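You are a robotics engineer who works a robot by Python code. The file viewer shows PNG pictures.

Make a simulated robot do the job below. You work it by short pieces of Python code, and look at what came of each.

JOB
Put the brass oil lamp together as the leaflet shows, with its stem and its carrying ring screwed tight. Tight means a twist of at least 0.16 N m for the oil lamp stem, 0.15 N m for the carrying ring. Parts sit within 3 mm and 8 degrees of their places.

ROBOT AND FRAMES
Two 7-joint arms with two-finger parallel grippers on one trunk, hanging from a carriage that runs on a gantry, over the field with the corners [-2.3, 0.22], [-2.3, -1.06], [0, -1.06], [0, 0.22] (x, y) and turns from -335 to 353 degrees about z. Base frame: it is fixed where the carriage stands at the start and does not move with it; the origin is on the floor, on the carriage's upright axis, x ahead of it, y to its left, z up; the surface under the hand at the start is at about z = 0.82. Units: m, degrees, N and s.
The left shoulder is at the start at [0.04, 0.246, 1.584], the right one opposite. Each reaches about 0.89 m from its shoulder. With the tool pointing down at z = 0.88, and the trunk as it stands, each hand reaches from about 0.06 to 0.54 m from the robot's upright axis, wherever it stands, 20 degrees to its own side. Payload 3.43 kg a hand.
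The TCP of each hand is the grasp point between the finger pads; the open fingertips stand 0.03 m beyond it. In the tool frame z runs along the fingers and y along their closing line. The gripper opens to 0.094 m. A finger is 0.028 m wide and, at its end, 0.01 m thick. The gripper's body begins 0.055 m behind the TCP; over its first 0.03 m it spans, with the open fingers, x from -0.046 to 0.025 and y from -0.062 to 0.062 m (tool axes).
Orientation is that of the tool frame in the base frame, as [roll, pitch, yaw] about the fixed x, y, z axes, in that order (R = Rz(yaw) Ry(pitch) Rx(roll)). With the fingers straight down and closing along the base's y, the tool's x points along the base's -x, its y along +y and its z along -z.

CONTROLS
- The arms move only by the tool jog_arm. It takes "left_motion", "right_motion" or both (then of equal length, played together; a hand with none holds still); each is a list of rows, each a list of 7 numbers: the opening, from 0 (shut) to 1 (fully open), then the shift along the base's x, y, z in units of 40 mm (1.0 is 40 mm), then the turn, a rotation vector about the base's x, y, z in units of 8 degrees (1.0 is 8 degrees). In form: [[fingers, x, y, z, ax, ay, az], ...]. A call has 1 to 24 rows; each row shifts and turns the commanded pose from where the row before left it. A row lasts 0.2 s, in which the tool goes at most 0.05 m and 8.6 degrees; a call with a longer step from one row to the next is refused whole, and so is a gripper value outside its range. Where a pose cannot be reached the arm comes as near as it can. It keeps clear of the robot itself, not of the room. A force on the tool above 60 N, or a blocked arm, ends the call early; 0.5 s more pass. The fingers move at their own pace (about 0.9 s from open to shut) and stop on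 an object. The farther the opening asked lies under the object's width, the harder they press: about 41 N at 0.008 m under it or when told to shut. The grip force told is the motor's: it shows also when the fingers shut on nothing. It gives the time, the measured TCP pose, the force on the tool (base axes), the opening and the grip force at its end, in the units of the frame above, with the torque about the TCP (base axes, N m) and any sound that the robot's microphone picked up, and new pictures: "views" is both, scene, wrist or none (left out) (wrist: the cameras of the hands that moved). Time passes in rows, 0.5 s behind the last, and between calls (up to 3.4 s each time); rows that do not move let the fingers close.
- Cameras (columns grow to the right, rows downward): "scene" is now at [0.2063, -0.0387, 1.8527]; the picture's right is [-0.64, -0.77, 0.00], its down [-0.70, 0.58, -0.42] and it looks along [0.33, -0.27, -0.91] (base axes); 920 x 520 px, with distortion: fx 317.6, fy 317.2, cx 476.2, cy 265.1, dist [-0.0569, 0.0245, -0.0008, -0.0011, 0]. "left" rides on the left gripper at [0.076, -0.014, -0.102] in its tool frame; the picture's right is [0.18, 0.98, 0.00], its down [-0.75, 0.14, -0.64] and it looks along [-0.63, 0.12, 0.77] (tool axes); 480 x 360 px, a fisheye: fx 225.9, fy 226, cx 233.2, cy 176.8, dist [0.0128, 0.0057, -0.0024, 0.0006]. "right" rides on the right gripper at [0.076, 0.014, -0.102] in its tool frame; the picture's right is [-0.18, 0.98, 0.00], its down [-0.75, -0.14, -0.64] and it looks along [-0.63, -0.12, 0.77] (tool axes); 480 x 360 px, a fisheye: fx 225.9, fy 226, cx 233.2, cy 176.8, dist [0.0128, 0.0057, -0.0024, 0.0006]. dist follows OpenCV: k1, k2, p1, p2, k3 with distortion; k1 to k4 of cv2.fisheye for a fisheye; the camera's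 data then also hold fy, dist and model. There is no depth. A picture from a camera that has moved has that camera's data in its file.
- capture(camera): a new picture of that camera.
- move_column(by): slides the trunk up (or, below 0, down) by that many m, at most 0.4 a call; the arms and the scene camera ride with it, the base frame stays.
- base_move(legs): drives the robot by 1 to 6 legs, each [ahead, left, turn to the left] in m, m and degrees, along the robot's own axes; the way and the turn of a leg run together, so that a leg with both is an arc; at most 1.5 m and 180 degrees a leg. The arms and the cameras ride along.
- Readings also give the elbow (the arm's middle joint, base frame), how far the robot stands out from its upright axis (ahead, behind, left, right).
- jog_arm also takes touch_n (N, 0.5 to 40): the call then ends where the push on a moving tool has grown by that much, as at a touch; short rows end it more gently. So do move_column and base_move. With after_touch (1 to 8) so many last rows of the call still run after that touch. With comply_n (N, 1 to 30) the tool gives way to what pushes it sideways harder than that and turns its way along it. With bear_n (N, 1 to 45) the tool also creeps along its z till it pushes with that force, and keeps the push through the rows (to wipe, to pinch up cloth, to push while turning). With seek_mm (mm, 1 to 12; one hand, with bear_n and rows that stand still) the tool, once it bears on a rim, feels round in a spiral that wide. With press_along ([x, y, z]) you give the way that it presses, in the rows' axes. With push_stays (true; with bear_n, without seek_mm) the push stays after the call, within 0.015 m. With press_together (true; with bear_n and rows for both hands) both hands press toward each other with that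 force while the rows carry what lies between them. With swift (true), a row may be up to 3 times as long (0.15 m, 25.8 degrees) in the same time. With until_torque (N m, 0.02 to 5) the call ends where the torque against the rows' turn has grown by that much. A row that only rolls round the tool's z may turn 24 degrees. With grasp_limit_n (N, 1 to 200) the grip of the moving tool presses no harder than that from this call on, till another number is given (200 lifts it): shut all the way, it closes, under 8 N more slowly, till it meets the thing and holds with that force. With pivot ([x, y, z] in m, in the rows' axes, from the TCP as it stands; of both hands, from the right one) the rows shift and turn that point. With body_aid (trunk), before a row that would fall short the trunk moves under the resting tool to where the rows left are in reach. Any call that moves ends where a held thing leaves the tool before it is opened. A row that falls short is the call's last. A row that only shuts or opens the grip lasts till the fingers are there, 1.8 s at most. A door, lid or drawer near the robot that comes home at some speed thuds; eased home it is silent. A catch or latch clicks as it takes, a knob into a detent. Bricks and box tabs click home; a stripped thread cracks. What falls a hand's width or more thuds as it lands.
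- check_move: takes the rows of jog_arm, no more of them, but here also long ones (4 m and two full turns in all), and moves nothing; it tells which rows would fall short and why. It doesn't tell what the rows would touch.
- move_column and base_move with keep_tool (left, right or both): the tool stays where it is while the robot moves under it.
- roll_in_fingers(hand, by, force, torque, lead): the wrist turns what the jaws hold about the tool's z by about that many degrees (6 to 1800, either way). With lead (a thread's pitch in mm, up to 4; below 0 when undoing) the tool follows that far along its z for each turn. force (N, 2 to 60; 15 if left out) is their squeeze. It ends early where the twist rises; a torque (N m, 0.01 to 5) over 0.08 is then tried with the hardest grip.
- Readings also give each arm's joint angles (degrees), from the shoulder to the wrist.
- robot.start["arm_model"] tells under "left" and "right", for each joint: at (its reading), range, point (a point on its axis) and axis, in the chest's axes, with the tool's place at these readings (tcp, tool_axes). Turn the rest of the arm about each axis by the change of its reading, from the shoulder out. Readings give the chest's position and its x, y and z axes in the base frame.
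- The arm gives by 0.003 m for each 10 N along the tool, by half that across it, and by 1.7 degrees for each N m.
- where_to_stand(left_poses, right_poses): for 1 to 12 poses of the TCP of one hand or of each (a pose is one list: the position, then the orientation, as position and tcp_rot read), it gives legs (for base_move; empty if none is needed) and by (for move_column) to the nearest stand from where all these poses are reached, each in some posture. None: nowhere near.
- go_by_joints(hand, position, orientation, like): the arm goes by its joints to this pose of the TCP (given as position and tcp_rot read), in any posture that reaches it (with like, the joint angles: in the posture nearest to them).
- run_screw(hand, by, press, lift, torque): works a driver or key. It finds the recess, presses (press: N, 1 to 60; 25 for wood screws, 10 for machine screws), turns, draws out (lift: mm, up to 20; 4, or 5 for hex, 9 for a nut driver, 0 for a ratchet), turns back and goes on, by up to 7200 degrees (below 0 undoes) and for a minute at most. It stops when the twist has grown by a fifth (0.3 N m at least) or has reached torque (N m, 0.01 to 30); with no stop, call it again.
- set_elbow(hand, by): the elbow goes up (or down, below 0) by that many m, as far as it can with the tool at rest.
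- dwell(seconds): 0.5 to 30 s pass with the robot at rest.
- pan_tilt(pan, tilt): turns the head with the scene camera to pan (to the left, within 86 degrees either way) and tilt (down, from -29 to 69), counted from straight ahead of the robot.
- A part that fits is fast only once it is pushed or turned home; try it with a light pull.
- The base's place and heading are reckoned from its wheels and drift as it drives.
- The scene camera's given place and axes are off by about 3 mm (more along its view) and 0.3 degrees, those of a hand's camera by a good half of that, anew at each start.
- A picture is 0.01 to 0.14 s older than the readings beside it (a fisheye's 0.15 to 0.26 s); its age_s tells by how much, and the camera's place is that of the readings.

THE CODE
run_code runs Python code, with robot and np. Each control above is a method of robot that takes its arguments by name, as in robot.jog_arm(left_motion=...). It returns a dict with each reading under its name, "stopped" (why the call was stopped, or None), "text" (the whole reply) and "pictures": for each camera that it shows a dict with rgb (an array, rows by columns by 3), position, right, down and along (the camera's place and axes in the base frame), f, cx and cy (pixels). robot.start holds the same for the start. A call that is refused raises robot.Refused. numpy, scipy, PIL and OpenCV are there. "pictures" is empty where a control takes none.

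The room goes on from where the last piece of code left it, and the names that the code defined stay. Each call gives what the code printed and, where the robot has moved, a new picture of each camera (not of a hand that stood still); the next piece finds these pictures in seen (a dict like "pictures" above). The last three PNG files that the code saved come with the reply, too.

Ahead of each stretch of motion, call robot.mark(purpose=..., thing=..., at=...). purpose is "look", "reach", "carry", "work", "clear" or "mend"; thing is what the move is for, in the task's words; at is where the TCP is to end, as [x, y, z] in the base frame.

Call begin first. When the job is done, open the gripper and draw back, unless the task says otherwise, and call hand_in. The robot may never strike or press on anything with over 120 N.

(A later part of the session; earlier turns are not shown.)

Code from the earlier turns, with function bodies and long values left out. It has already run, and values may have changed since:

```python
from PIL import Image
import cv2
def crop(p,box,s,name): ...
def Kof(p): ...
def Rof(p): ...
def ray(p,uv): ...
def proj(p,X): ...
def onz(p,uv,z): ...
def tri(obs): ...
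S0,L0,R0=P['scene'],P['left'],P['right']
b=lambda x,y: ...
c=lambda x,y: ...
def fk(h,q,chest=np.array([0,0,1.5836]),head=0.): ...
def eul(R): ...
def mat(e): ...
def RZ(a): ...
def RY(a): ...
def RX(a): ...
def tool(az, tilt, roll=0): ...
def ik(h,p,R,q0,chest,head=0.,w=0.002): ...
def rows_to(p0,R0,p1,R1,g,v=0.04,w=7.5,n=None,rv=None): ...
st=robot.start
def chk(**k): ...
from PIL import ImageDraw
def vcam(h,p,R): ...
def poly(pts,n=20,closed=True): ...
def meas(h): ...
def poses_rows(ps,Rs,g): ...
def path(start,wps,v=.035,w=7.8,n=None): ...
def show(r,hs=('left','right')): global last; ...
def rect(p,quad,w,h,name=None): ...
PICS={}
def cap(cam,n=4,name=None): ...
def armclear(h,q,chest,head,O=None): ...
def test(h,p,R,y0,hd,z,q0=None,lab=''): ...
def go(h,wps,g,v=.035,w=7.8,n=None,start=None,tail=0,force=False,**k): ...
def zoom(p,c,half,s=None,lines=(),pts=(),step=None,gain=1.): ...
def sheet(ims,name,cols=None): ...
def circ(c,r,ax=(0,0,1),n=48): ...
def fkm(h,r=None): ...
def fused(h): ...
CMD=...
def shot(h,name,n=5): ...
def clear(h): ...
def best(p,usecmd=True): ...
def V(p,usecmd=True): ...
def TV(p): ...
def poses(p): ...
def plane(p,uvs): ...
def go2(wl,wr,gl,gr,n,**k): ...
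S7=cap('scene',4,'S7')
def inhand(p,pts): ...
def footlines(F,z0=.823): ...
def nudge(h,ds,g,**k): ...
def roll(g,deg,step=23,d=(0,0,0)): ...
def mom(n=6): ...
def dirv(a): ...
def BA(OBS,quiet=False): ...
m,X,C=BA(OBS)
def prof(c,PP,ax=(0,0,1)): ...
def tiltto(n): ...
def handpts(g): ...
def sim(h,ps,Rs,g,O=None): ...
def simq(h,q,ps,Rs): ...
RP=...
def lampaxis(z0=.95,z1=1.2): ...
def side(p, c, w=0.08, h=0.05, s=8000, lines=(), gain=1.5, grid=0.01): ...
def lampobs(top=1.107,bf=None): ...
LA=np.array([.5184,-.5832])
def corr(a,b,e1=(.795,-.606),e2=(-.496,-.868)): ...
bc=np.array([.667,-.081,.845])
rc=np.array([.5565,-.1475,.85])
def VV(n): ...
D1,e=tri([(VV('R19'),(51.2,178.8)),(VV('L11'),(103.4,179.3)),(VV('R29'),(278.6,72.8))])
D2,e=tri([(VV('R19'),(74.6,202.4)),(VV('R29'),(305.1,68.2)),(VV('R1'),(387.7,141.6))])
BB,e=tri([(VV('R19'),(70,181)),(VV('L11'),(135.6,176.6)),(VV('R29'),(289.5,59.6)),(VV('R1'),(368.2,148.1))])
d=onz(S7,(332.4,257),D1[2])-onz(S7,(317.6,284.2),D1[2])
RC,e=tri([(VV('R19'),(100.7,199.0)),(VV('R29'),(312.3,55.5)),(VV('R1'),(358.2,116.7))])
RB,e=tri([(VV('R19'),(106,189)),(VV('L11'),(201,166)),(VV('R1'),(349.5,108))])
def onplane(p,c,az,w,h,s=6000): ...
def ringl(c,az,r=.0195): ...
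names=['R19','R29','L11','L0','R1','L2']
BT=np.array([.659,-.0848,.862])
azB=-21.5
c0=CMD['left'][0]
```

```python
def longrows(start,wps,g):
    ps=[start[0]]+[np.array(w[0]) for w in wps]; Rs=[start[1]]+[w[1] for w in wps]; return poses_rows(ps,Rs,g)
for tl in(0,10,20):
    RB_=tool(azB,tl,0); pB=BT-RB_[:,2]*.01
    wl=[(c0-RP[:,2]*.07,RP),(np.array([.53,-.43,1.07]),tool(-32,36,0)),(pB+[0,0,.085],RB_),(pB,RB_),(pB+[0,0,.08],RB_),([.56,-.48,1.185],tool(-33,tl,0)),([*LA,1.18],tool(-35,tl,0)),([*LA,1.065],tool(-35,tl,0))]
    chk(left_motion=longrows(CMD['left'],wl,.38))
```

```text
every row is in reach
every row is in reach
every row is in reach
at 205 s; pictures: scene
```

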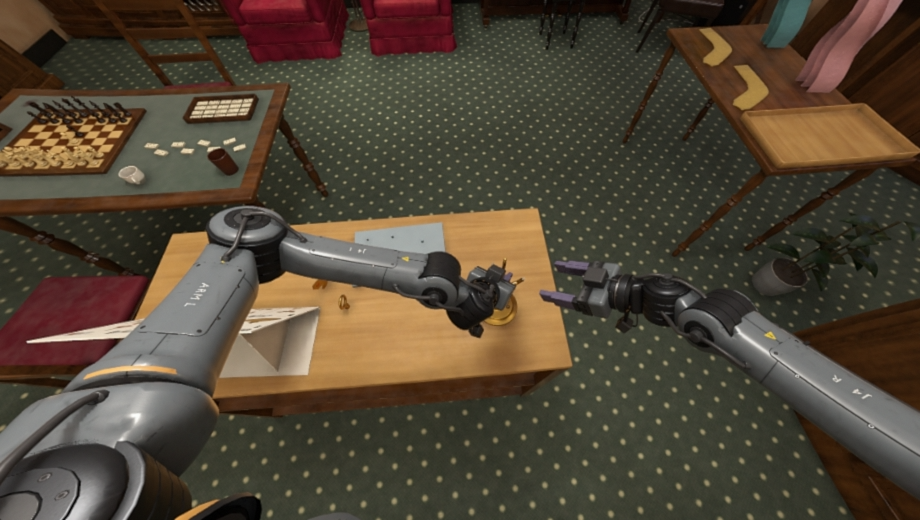

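```python
RB_=tool(azB,15,0); pB=BT-RB_[:,2]*.01
wl=[(c0-RP[:,2]*.07,RP),(np.array([.53,-.43,1.07]),tool(-32,36,0)),(pB+[0,0,.065],RB_)]
ps,Rs=path(CMD['left'],wl,v=.035)
rows=[[.38,0,0,0,0,0,0]]+poses_rows(ps,Rs,.38); k=len(rows)-6
chk(left_motion=rows)
robot.mark(purpose='reach',thing='butterfly reflector',at=pB.tolist())
r=robot.jog_arm(left_motion=rows[:k]); show(r,('left',)); CMD['left']=[ps[k-1],Rs[k-1]]; print(clear('left'))
L44=shot('left','L44',3)
if not r['stopped'] and r['left_elbow'][2]>1.3:
    r=robot.jog_arm(left_motion=rows[k:]); show(r,('left',)); CMD['left']=[ps[-1],Rs[-1]]; print(clear('left'))
    L45=shot('left','L45'); R45=shot('right','R45'); poses(L45)
    def bfly(c,az,R=np.eye(3)):
        W=np.array([[.0075,-.014],[.035,.01],[.058,.017],[.065,.005],[.056,-.013],[.038,-.023],[.046,-.034],[.04,-.04],[.02,-.039],[.0075,-.032]])
        return [np.array(c)+(s*W[:,:1]*dirv(az)+W[:,1:]*np.array([0,0,1.]))@R.T for s in(1,-1)]+prof(c,[(0,.0075),(-.042,.0075)],R[:,2])
    sheet([zoom(V(p),proj(V(p),BT-[0,0,.015]),hf,gain=1.2,lines=bfly(BT,azB)) for p,hf in((L44,55),(L45,82))],'a.png')
```

```text
every row is in reach
stopped: None
  clock: 208.7
  left_position: [0.6011, -0.2583, 1.025]
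  left_tcp_rot: [-179.5, 25.5, 153.6]
  left_wrist_force: [0.2, 0.6, 0.2]
  left_moment: [-0.01, 0.04, 0.02]
  left_finger_gap: 0.0359
  left_gripper_force: 0.0
  left_joint angles: [50.4, 79.9, -76.5, 111.1, -43.5, -26.3, 112.2]
  left_elbow: [0.3831, 0.0368, 1.3737]
  left joints allow a turn about the tool's z of: [280.0, -60.0]
  robot x, y, heading: [-0.0011, -0.4049, -30.1]
  chest position: [-0.0046, -0.4025, 1.4261]
0.228
stopped: None
  clock: 210.3
  left_position: [0.6562, -0.0853, 0.9378]
  left_tcp_rot: [180.0, 14.9, 158.4]
  left_wrist_force: [0.9, -0.1, 0.2]
  left_moment: [-0.01, 0.01, 0.0]
  left_finger_gap: 0.0359
  left_gripper_force: 0.0
  left_joint angles: [47.5, 78.8, -83.2, 79.5, -39.4, -3.6, 97.6]
  left_elbow: [0.3796, 0.0371, 1.3625]
  left joints allow a turn about the tool's z of: [270.0, -70.0]
  robot x, y, heading: [-0.0011, -0.4049, -30.1]
  chest position: [-0.0046, -0.4025, 1.4265]
0.158
{'tcp': array([ 0.6562, -0.0853,  0.9378]), 'fk': array([ 0.6552, -0.084 ,  0.9386]), 'cmd': array([ 0.6566, -0.0839,  0.9367])} cam [ 0.6569 -0.0859  0.938 ]
at 210 s; pictures: scene, left, a.png
```

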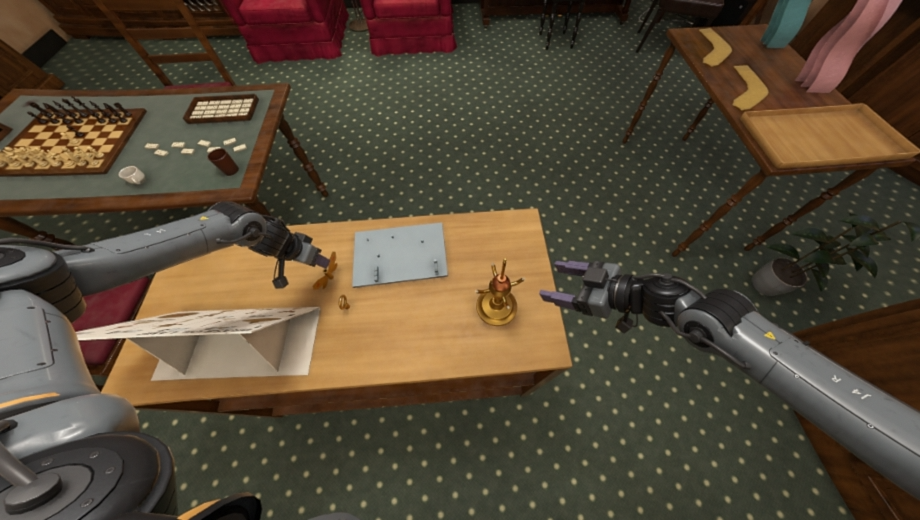

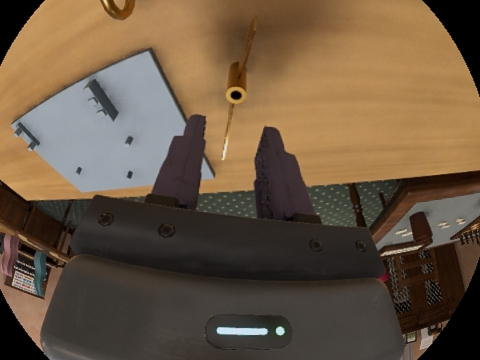

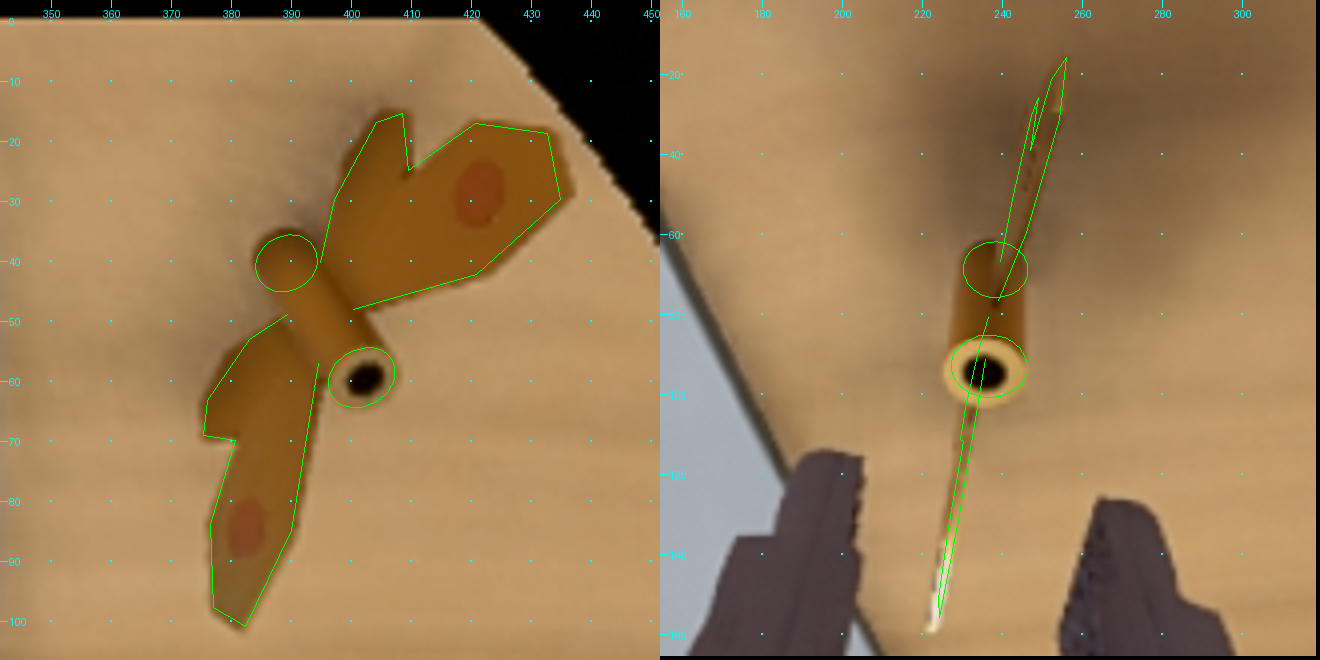

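```python
BT,e=tri([(V(L44),(402.5,59.8)),(V(L45),(235.6,94.6))]); print(BT,e)
pB=BT-RB_[:,2]*.01
go('left',[(pB+[.0003,.0006,0],RB_)],.3,v=.018,tail=1); print(clear('left'))
L46=shot('left','L46'); poses(L46)
nb=RB_.T@[0,0,1]; Bt=np.array([0,0,.01])
sheet([zoom(TV(L46),(235,115),82,gain=1.3,lines=bfly(Bt,azB,RB_.T),pts=[Bt]),zoom(TV(L46),(233,135),33,gain=1.3,lines=bfly(Bt,azB,RB_.T),pts=[Bt])],'a.png')
```

```text
[ 0.6579 -0.0855  0.8649] [-0.1  0.5 -0.  -0.3]
stopped: None
  clock: 211.7
  left_position: [0.6552, -0.0831, 0.8749]
  left_tcp_rot: [180.0, 14.8, 158.4]
  left_wrist_force: [-0.4, 0.2, 0.0]
  left_moment: [0.0, 0.02, 0.0]
  left_finger_gap: 0.0283
  left_gripper_force: 0.0
  left_joint angles: [42.2, 71.4, -84.5, 69.5, -32.6, -1.5, 95.7]
  left_elbow: [0.3938, 0.0102, 1.3265]
  left joints allow a turn about the tool's z of: [290.0, -80.0]
  robot x, y, heading: [-0.0011, -0.4048, -30.1]
  chest position: [-0.0046, -0.4023, 1.4265]
  rows 5 off [-0.6  0.8  0.3] [ 0.07  0.19 -0.1 ]
0.125
{'tcp': array([ 0.6552, -0.0831,  0.8749]), 'fk': array([ 0.6538, -0.0826,  0.8758]), 'cmd': array([ 0.6558, -0.0839,  0.8746])} cam [ 0.6553 -0.0841  0.8768]
at 212 s; pictures: scene, left, a.png
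```

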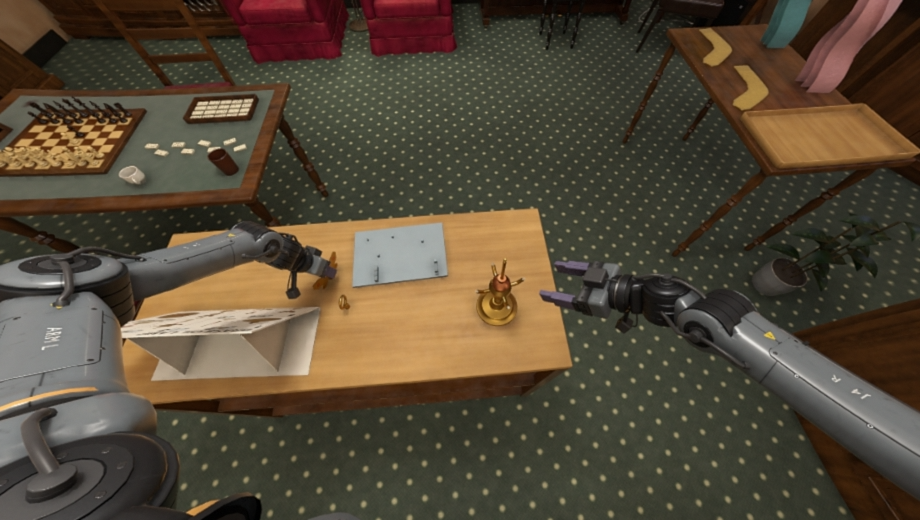

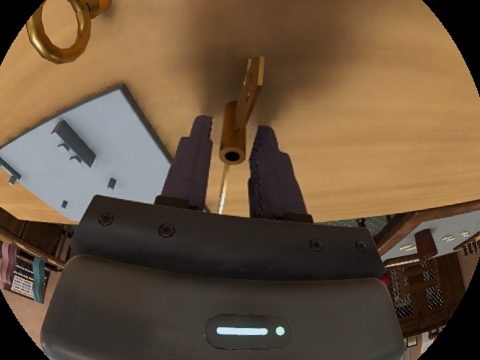

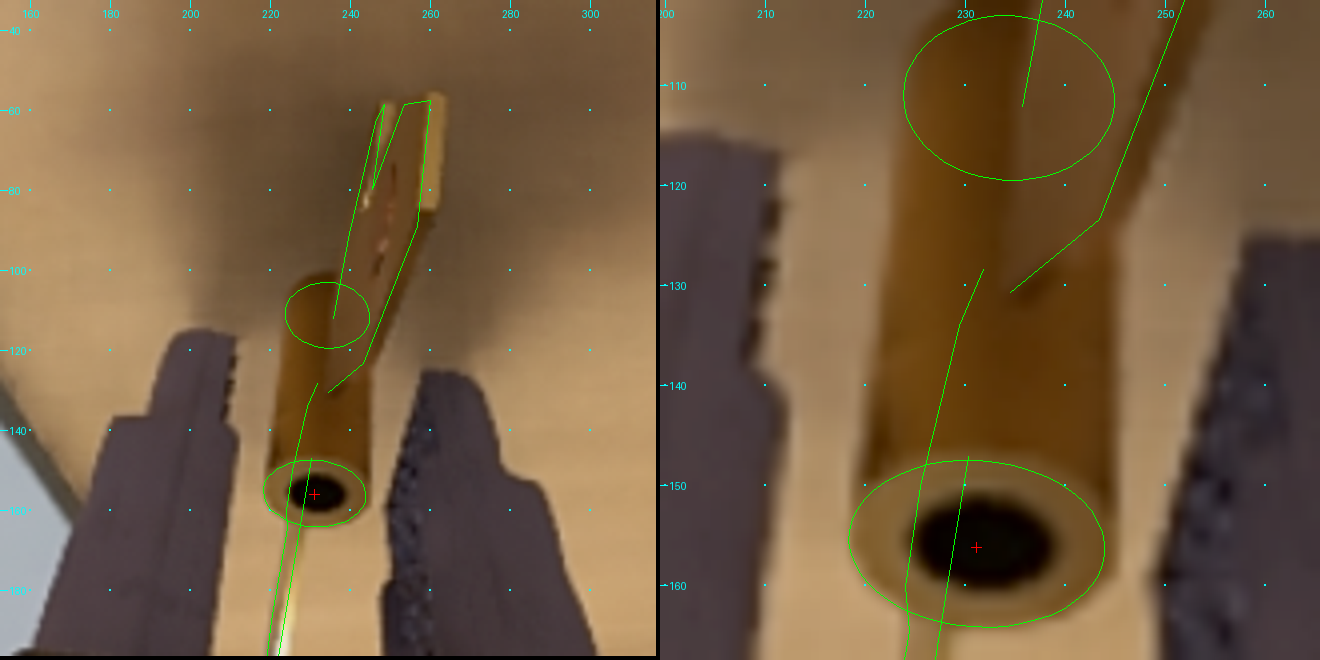

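```python
r=robot.jog_arm(left_motion=[[0,0,0,0,0,0,0]],grasp_limit_n=25); show(r,('left',))
L47=shot('left','L47',3)
if .012<r['left_finger_gap']<.018:
    RBp=tool(-35,15,0)
    robot.mark(purpose='carry',thing='butterfly reflector',at=(np.array([*LA,1.058])-RBp@Bt).tolist())
    c0=CMD['left'][0]
    tgt=np.array([.5185,-.583,1.164])-RBp@Bt
    go('left',[(c0+[0,-.005,.07],RB_),(np.array([.56,-.48,1.178]),tool(-33,15,0)),(tgt,RBp)],0,v=.033,tail=2)
    L48=shot('left','L48'); R48=shot('right','R48',8); poses(L48)
    sheet([side(V(R48),[*LA,1.13],w=.08,h=.045)],'a.png')
    sheet([side(V(L48),[*LA,1.115],w=.04,h=.06,s=5500),zoom(TV(L48),(235,100),82,gain=1.3,lines=bfly(Bt,azB,RB_.T),pts=[Bt])],'b.png')
```

```text
stopped: None
  clock: 212.9
  left_position: [0.6553, -0.0831, 0.8749]
  left_tcp_rot: [180.0, 14.8, 158.4]
  left_wrist_force: [-0.2, 0.3, -0.1]
  left_mean force: [0.01, -0.17, 0.36]
  left_moment: [-0.01, -0.02, 0.04]
  left_finger_gap: 0.0153
  left_gripper_force: 24.4
  left_joint angles: [42.2, 71.4, -84.5, 69.5, -32.6, -1.5, 95.7]
  left_elbow: [0.3938, 0.0102, 1.3265]
  left joints allow a turn about the tool's z of: [290.0, -80.0]
  robot x, y, heading: [-0.0011, -0.4049, -30.1]
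  chest position: [-0.0046, -0.4023, 1.4264]
stopped: None
  clock: 217.6
  left_position: [0.5161, -0.5814, 1.1742]
  left_tcp_rot: [-180.0, 14.8, 145.0]
  left_wrist_force: [0.4, -1.1, -1.9]
  left_mean force: [0.0, -0.31, -0.78]
  left_moment: [0.02, -0.01, 0.04]
  left_finger_gap: 0.0153
  left_gripper_force: 24.1
  left_joint angles: [101.1, 25.8, -103.6, 98.1, -74.3, -4.9, 157.2]
  left_elbow: [0.4868, -0.261, 1.4774]
  left joints allow a turn about the tool's z of: [340.0, -10.0]
  robot x, y, heading: [-0.0011, -0.4049, -30.1]
  chest position: [-0.0037, -0.4025, 1.4244]
  rows 22 off [-0.3  0.1  0.5] [ 0.11  0.16 -0.  ]
{'tcp': array([ 0.5161, -0.5814,  1.1742]), 'fk': array([ 0.5151, -0.581 ,  1.1737]), 'cmd': array([ 0.5164, -0.5815,  1.1737])} cam [ 0.5146 -0.5824  1.1739]
view right = [ 0.795 -0.607  0.   ] px per mm 8.0 centre px 640.0
view right = [-0.463 -0.886  0.   ] px per mm 5.5 centre px 220.0
at 218 s; pictures: scene, left, a.png, b.png
```

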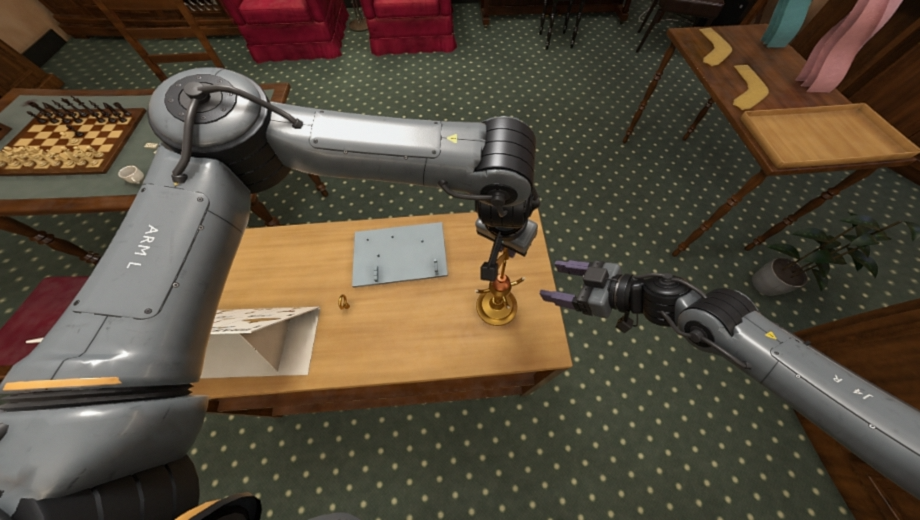

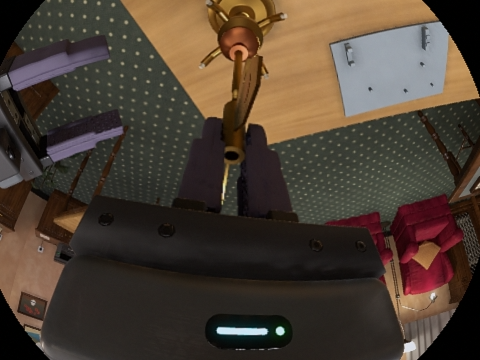

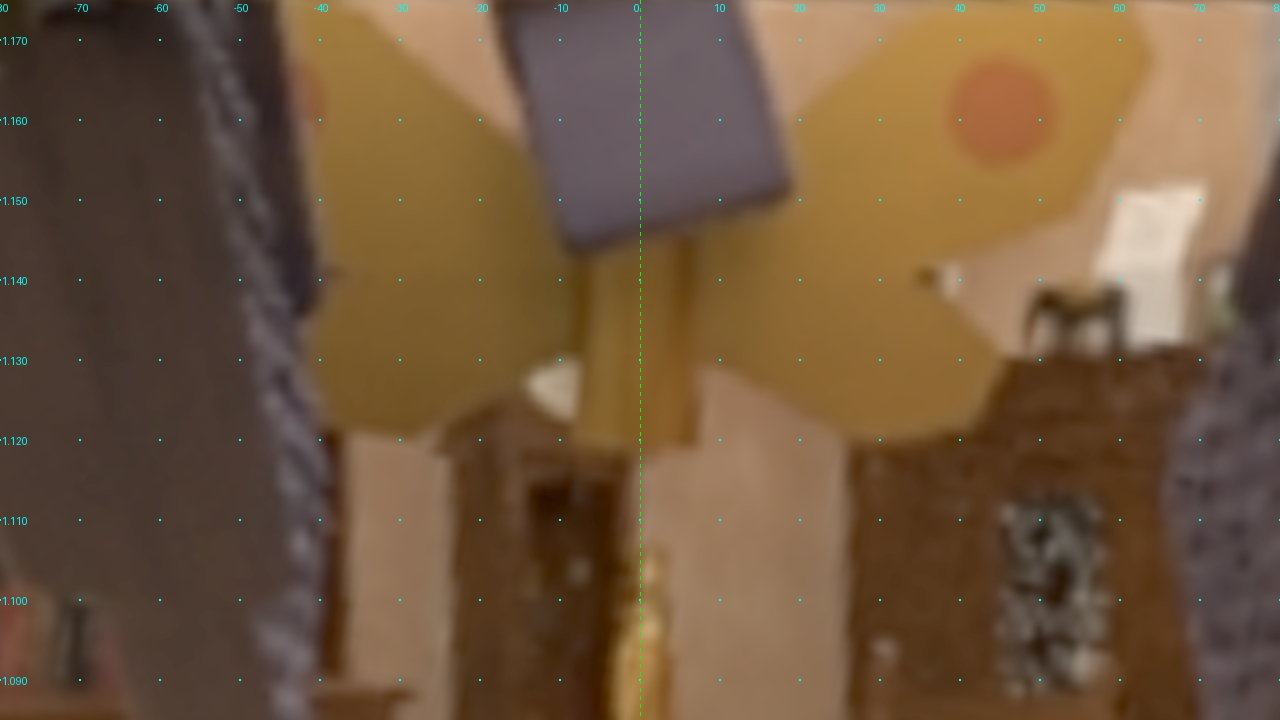

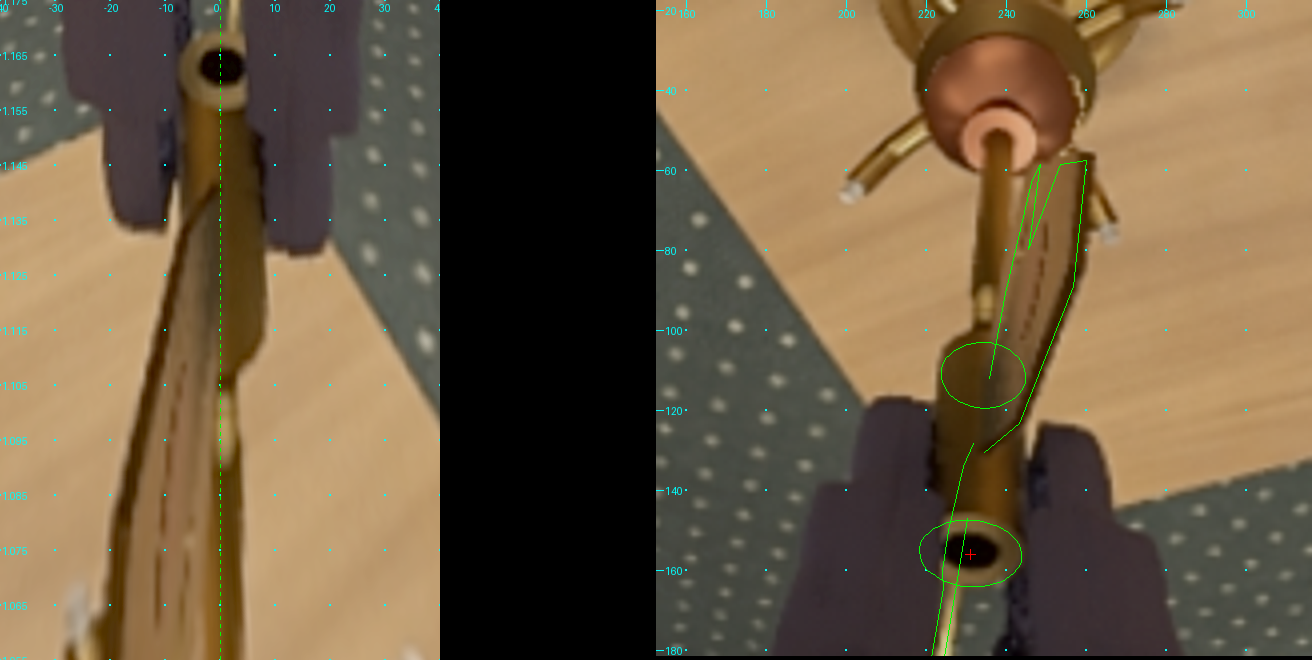

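```python
a_=onz(V(L48),(201,65.8),.9745); b_=onz(V(L48),(265.4,75.7),.9745); d=b_-a_
azS=np.degrees(np.arctan2(d[1],d[0]))-90; print('between spouts',azS,np.linalg.norm(d))
d=corr(.5,-.6)
ds=[[*d,-8]]+[[0,0,-2.5]]*9+[[0,0,-11]]*6+[[0,0,-1.7]]*7
chk(left_motion=[[0,*(np.array(d)/40),0,0,0] for d in ds])
nudge('left',ds,0,touch_n=5)
L49=shot('left','L49'); R49=shot('right','R49',8); zc=(best(L49)[0]+RBp@Bt)[2]; print(zc)
side(V(R49),[*LA,zc-.02],w=.08,h=.055).save('a.png')
```

```text
between spouts -33.498844300655044 0.08694607375473144
every row is in reach
stopped: stopped in row 22 (left hand): the force on the tool changed by as much as was asked; the commanded pose now lies on the row's line, as far along as the tool got
  clock: 224.2
  left_position: [0.5162, -0.5818, 1.07]
  left_tcp_rot: [179.9, 14.8, 145.0]
  left_wrist_force: [1.5, -0.6, 0.3]
  left_moment: [0.01, -0.03, 0.03]
  left_finger_gap: 0.0153
  left_gripper_force: 24.1
  left_joint angles: [91.2, 24.1, -108.8, 93.0, -65.1, -13.1, 153.1]
  left_elbow: [0.4889, -0.2784, 1.4223]
  left joints allow a turn about the tool's z of: [340.0, -20.0]
  robot x, y, heading: [-0.0011, -0.4049, -30.1]
  chest position: [-0.0039, -0.4025, 1.4262]
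  stopped in row 22 (left hand): the force on the tool changed by as much as was asked; the commanded pose now lies on the row's line, as far along as the tool got
1.0617347871478613
view right = [ 0.795 -0.607  0.   ] px per mm 8.0 centre px 640.0
at 224 s; pictures: scene, left, a.png
```

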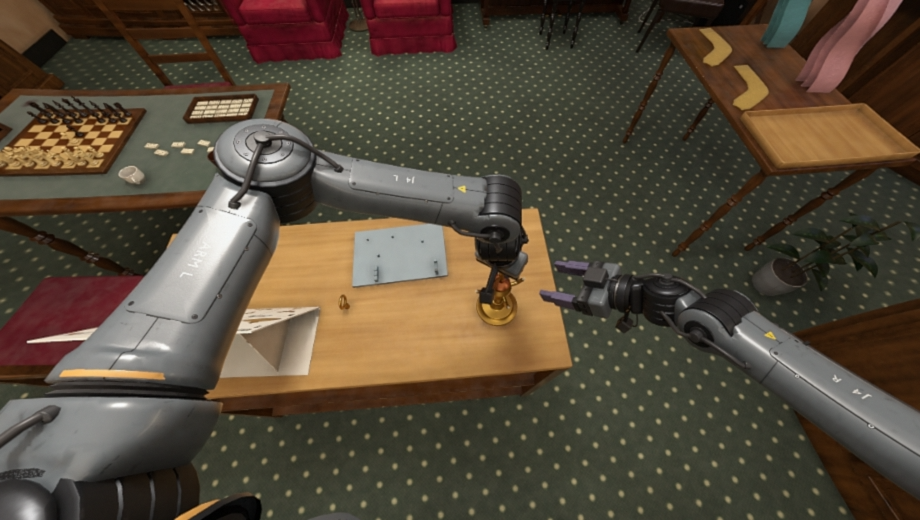

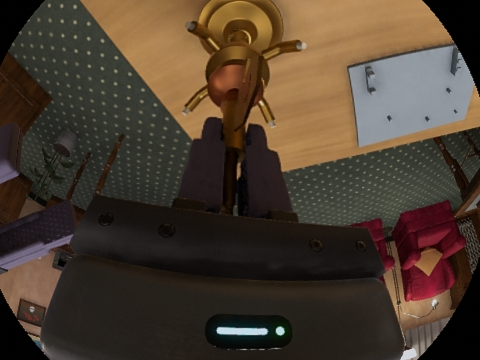

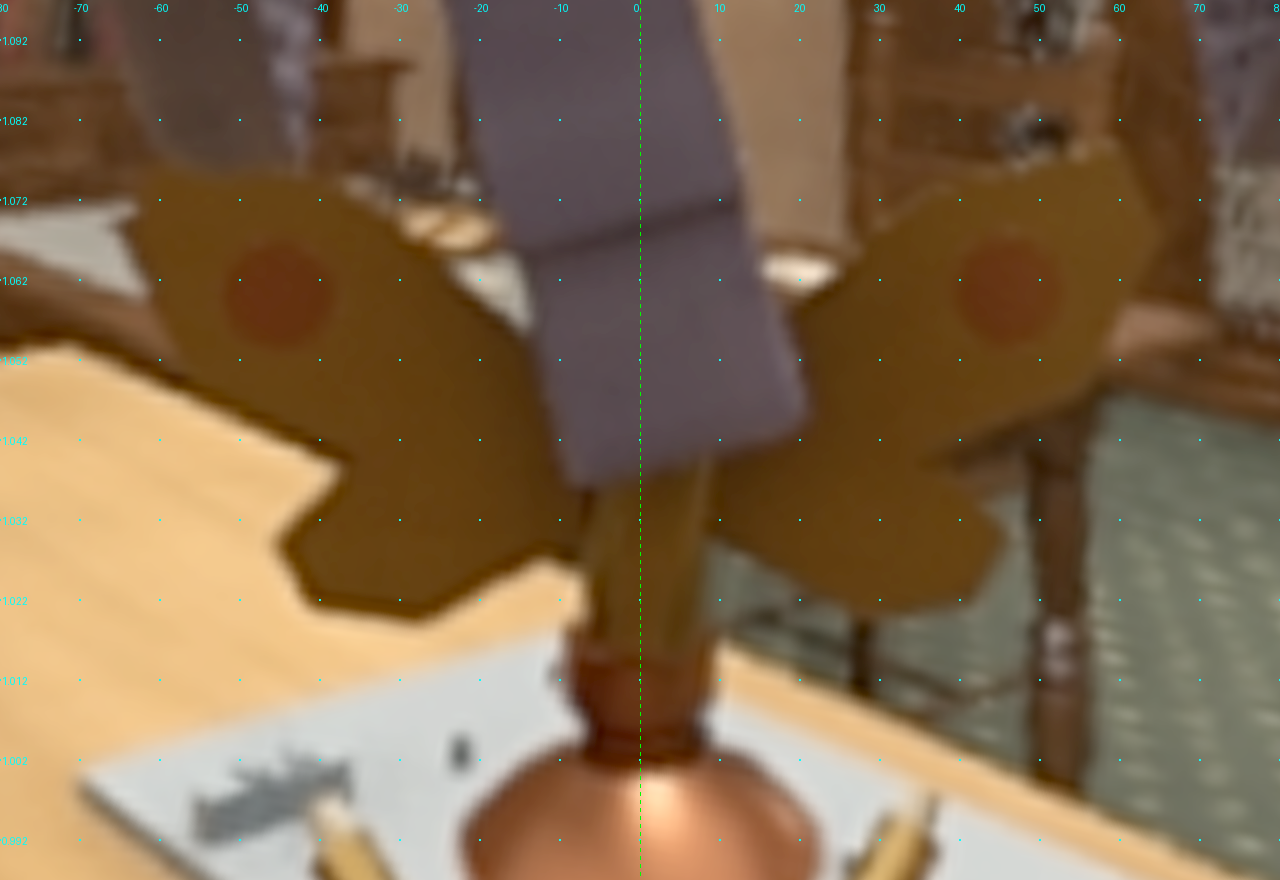

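```python
def ringl(c,az,R=np.eye(3)): return [circ(c,.017,R@dirv(az+90)),circ(np.array(c)-R[:,2]*.038,.0075,R[:,2]),circ(np.array(c)-R[:,2]*.024,.0075,R[:,2])]
RC=np.array([.5568,-.1445,.858])
sheet([zoom(V(p),proj(V(p),RC-[0,0,.008]),hf,gain=1.3,lines=ringl(RC,-8),pts=[RC]) for p,hf in((L45,33),(L46,55))],'a.png')
c0=CMD['left'][0]
RR=tool(-8,0,0); pR=RC+[0,0,.017]
wl=[(c0+[-.008,.005,.085],RBp),(np.array([.525,-.47,1.15]),tool(-30,11,0)),(pR+[0,0,.07],RR),(pR,RR)]
ps,Rs=path(CMD['left'],wl,v=.04); sim('left',ps,Rs,.03,lampobs(bf=-35))
chk(left_motion=longrows(CMD['left'],wl+[(pR+[0,0,.07],RR),([.53,-.48,1.185],tool(-40,0,0)),([*LA,1.178],tool(-50,0,0)),([*LA,1.155],tool(-50,0,0)),([*LA,1.155],tool(-200,0,0)),([*LA,1.155],tool(-350,0,0))],.3))
```

```text
[ 0.516 -0.581  1.071] [  91.   24. -109.   93.  -65.  -13.  153.] 0.0 leaf 0.387 hand-obst 0.015 arm-obst 0.038 low 1.039
[ 0.511 -0.58   1.124] [  96.   25. -106.   97.  -70.  -10.  157.] 0.0 leaf 0.4 hand-obst 0.013 arm-obst 0.089 low 1.091
[ 0.508 -0.577  1.155] [  99.   26. -104.  100.  -73.   -8.  158.] 0.0 leaf 0.407 hand-obst 0.024 arm-obst 0.119 low 1.122
[ 0.511 -0.561  1.156] [  99.   28. -104.  101.  -74.   -7.  159.] 0.0 leaf 0.404 hand-obst 0.023 arm-obst 0.123 low 1.123
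[ 0.518 -0.517  1.153] [ 100.   35. -105.  106.  -74.   -7.  158.] 0.0 leaf 0.394 hand-obst 0.04 arm-obst 0.137 low 1.121
[ 0.525 -0.472  1.15 ] [ 100.   42. -106.  110.  -75.   -6.  157.] 0.0 leaf 0.383 hand-obst 0.076 arm-obst 0.162 low 1.118
[ 0.529 -0.435  1.145] [ 100.   48. -106.  113.  -75.   -6.  156.] 0.0 leaf 0.373 hand-obst 0.106 arm-obst 0.182 low 1.113
[ 0.534 -0.394  1.134] [ 100.   54. -108.  115.  -75.   -7.  154.] 0.0 leaf 0.363 hand-obst 0.142 arm-obst 0.205 low 1.103
[ 0.538 -0.351  1.12 ] [  99.   61. -109.  116.  -74.   -8.  151.] 0.0 leaf 0.332 hand-obst 0.173 arm-obst 0.233 low 1.088
[ 0.542 -0.309  1.103] [  98.   67. -111.  116.  -72.   -9.  146.] 0.0 leaf 0.292 hand-obst 0.202 arm-obst 0.265 low 1.071
[ 0.546 -0.267  1.082] [  96.   73. -113.  115.  -70.   -9.  142.] 0.0 leaf 0.255 hand-obst 0.234 arm-obst 0.298 low 1.05
[ 0.549 -0.229  1.058] [  94.   77. -114.  112.  -67.  -10.  137.] 0.0 leaf 0.22 hand-obst 0.267 arm-obst 0.331 low 1.027
[ 0.552 -0.196  1.033] [  92.   79. -116.  109.  -64.   -9.  133.] 0.0 leaf 0.189 hand-obst 0.287 arm-obst 0.352 low 1.002
[ 0.555 -0.17   1.006] [  89.   80. -118.  105.  -60.   -9.  130.] 0.0 leaf 0.163 hand-obst 0.303 arm-obst 0.368 low 0.975
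[ 0.556 -0.152  0.978] [  86.   79. -120.  101.  -55.   -7.  129.] 0.0 leaf 0.142 hand-obst 0.314 arm-obst 0.378 low 0.948
[ 0.557 -0.145  0.95 ] [  82.   76. -121.   96.  -51.   -6.  130.] 0.0 leaf 0.128 hand-obst 0.319 arm-obst 0.381 low 0.92
[ 0.557 -0.144  0.916] [  78.   73. -123.   92.  -46.   -5.  131.] 0.0 leaf 0.115 hand-obst 0.318 arm-obst 0.379 low 0.886
[ 0.557 -0.144  0.875] [  72.   68. -124.   86.  -40.   -3.  131.] 0.0 leaf 0.102 hand-obst 0.318 arm-obst 0.379 low 0.845
every row is in reach
at 224 s; pictures: scene, a.png
```

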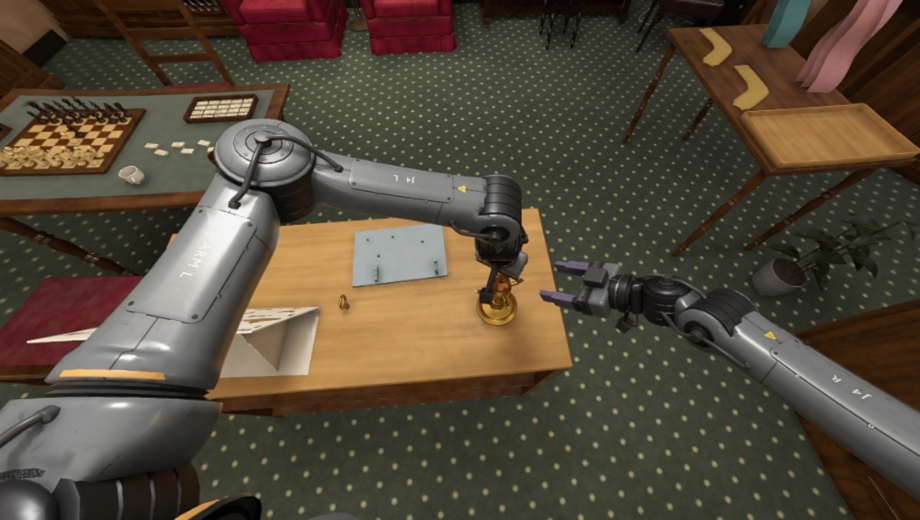

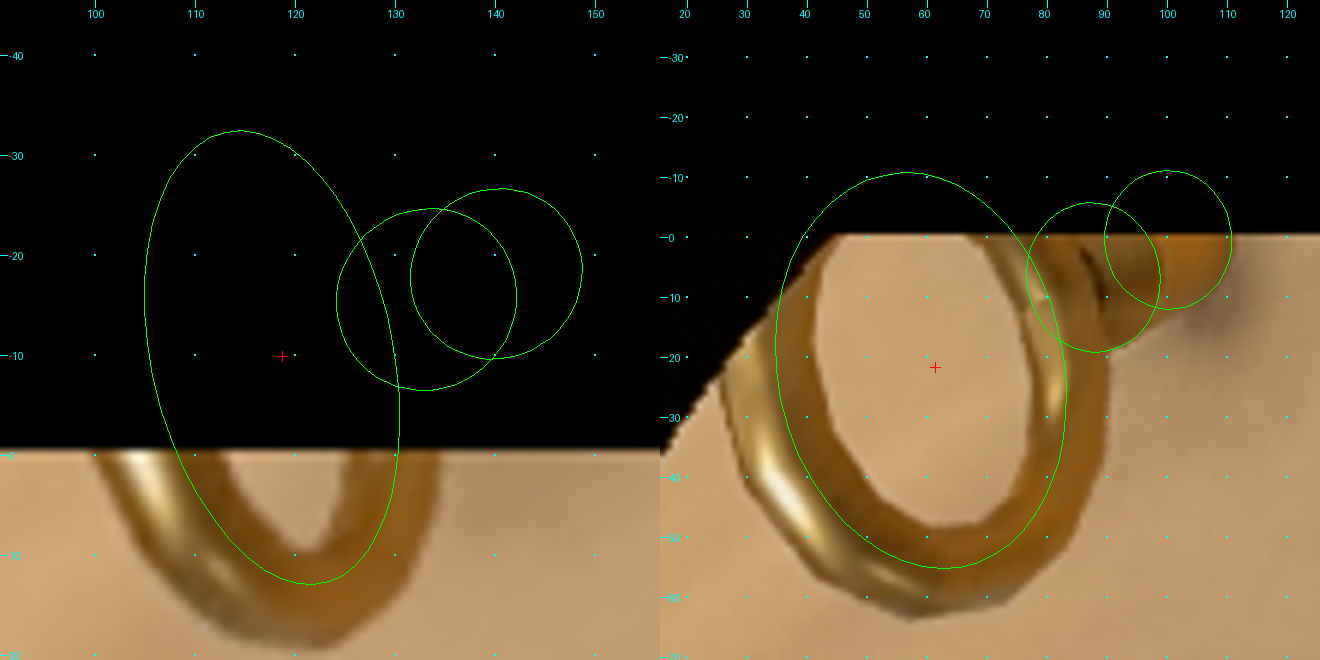

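```python
ps,Rs=path(CMD['left'],wl[:3],v=.035)
rows=[[.35,0,0,0,0,0,0]]+poses_rows(ps,Rs,.35); k=len(rows)-3
chk(left_motion=rows)
robot.mark(purpose='reach',thing='carrying ring',at=pR.tolist())
r=robot.jog_arm(left_motion=rows[:k]); show(r,('left',)); CMD['left']=[ps[k-1],Rs[k-1]]; print(clear('left'))
L50=shot('left','L50',4)
if not r['stopped'] and r['left_elbow'][2]>1.35:
    r=robot.jog_arm(left_motion=rows[k:]+[[.35,0,0,0,0,0,0]]); show(r,('left',)); CMD['left']=[ps[-1],Rs[-1]]; print(clear('left'))
    L51=shot('left','L51'); R51=shot('right','R51'); poses(L50); poses(L51)
    sheet([zoom(V(p),proj(V(p),RC-[0,0,.008]),hf,gain=1.3,lines=ringl(RC,-8),pts=[RC]) for p,hf in((L50,30),(L51,33))],'a.png')
    side(V(R51),[*LA,1.02],w=.08,h=.1,s=4500).save('b.png')
```

```text
every row is in reach
stopped: None
  clock: 228.2
  left_position: [0.5525, -0.2216, 1.0283]
  left_tcp_rot: [-179.8, 2.7, 166.0]
  left_wrist_force: [-0.7, -0.1, 0.0]
  left_moment: [-0.03, 0.02, 0.0]
  left_finger_gap: 0.0337
  left_gripper_force: 0.0
  left_joint angles: [92.5, 74.6, -117.8, 108.4, -63.6, -9.0, 137.9]
  left_elbow: [0.416, 0.0098, 1.4132]
  left joints allow a turn about the tool's z of: [310.0, -30.0]
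  robot x, y, heading: [-0.0011, -0.4049, -30.1]
  chest position: [-0.0039, -0.4025, 1.4265]
0.208
stopped: None
  clock: 229.3
  left_position: [0.5569, -0.1449, 0.9462]
  left_tcp_rot: [179.9, 0.1, 172.0]
  left_wrist_force: [-0.3, -0.4, -0.8]
  left_moment: [-0.01, 0.0, -0.01]
  left_finger_gap: 0.0337
  left_gripper_force: 0.1
  left_joint angles: [81.4, 76.0, -121.0, 95.8, -50.9, -5.9, 130.5]
  left_elbow: [0.4086, 0.0176, 1.3927]
  left joints allow a turn about the tool's z of: [300.0, -40.0]
  robot x, y, heading: [-0.0011, -0.4049, -30.1]
  chest position: [-0.0039, -0.4026, 1.4265]
0.125
{'tcp': array([ 0.5525, -0.2216,  1.0283]), 'fk': array([ 0.5515, -0.222 ,  1.0296]), 'cmd': array([ 0.5521, -0.223 ,  1.0285])} cam [ 0.5522 -0.2234  1.0285]
{'tcp': array([ 0.5569, -0.1449,  0.9462]), 'fk': array([ 0.5565, -0.1439,  0.9461]), 'cmd': array([ 0.5568, -0.1445,  0.945 ])} cam [ 0.5568 -0.1466  0.9454]
view right = [ 0.795 -0.607  0.   ] px per mm 4.5 centre px 360.0
at 229 s; pictures: scene, left, a.png, b.png
```

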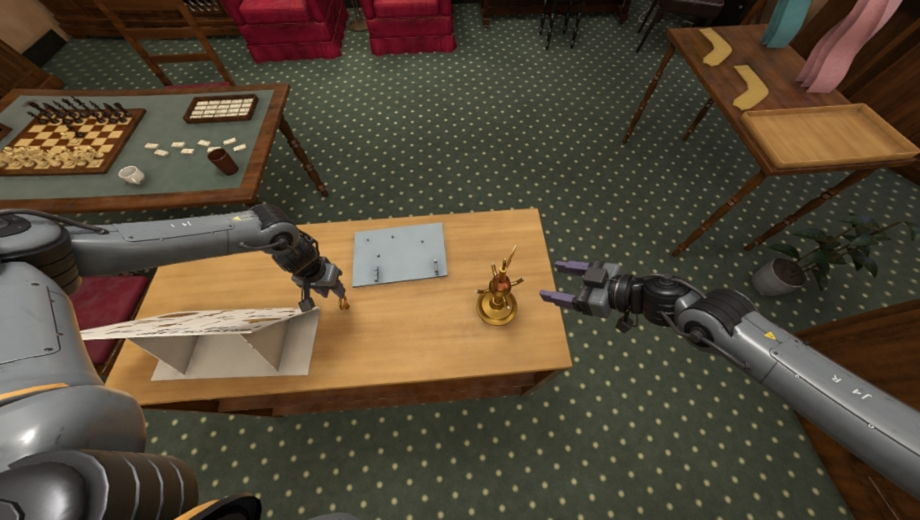

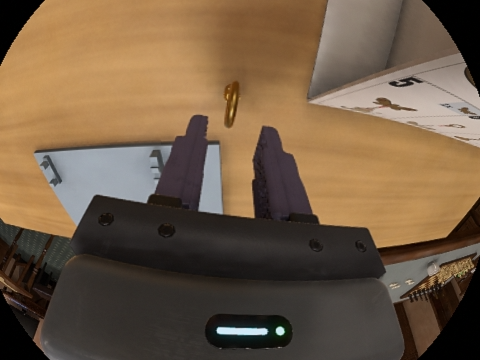

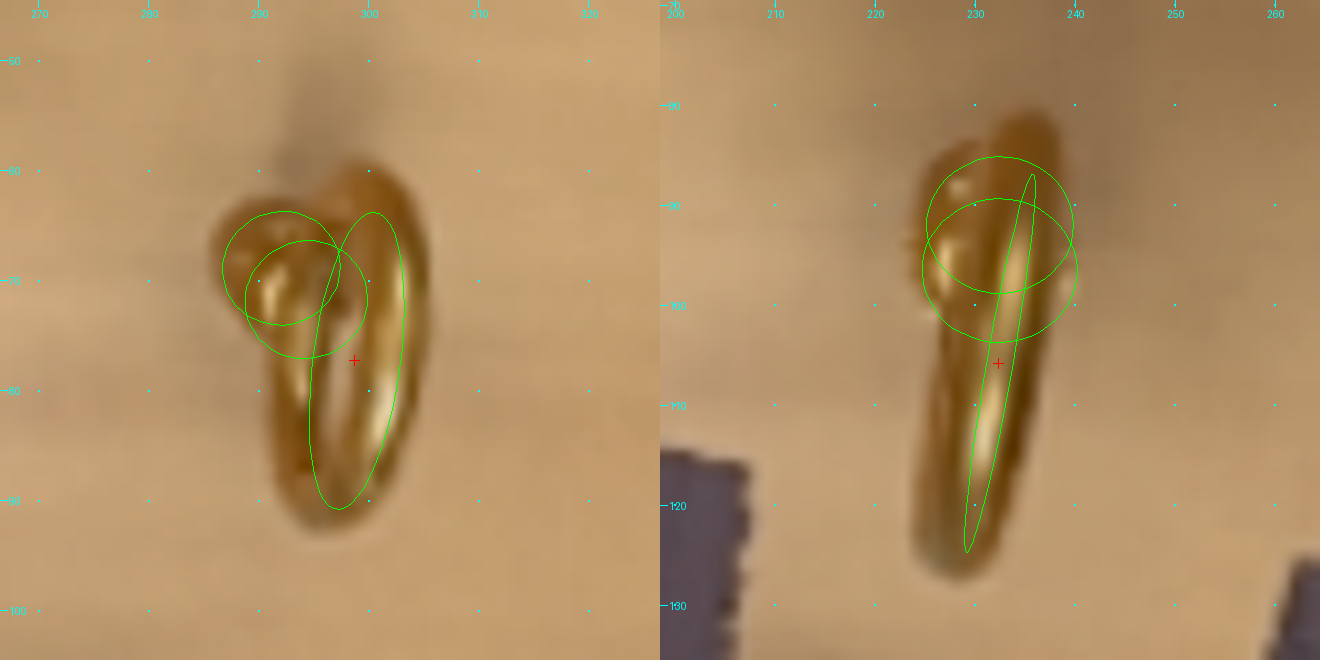

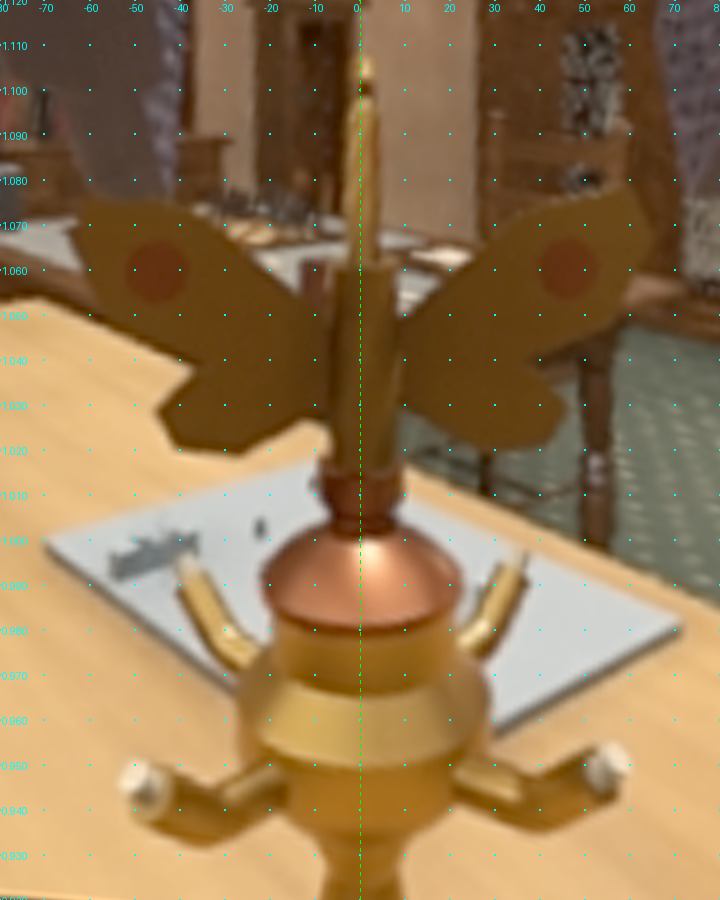

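```python
RC=np.array([.555,-.1453,.859]); pR=RC+[0,0,.017]
go('left',[(pR+[0,.0003,-.0005],RR)],.25,v=.018,tail=1); print(clear('left'))
L52=shot('left','L52'); poses(L52); S52=cap('scene',6,'S52')
Rc_t=np.array([0,0,.017])
sheet([zoom(TV(L52),(233,140),47,gain=1.5,lines=ringl(Rc_t,-8,RR.T)+[circ(Rc_t,.0205,[0,1,0])],pts=[Rc_t]),zoom(S52,(340,298),20,gain=1.5)],'a.png')
```

```text
stopped: None
  clock: 230.6
  left_position: [0.5566, -0.1441, 0.8765]
  left_tcp_rot: [179.9, 0.0, 172.0]
  left_wrist_force: [0.1, 1.4, -0.6]
  left_moment: [-0.01, 0.02, -0.01]
  left_finger_gap: 0.0232
  left_gripper_force: 0.1
  left_joint angles: [71.1, 68.2, -121.7, 86.3, -40.4, -4.2, 130.3]
  left_elbow: [0.4266, -0.0142, 1.3629]
  left joints allow a turn about the tool's z of: [310.0, -40.0]
  robot x, y, heading: [-0.0011, -0.4048, -30.1]
  chest position: [-0.0039, -0.4024, 1.4265]
  rows 5 off [1.6 0.9 1. ] [ 0.1  -0.01  0.  ]
0.102
{'tcp': array([ 0.5566, -0.1441,  0.8765]), 'fk': array([ 0.5554, -0.145 ,  0.8771]), 'cmd': array([ 0.555 , -0.145 ,  0.8755])} cam [ 0.5547 -0.1448  0.8765]
at 231 s; pictures: scene, left, a.png
```

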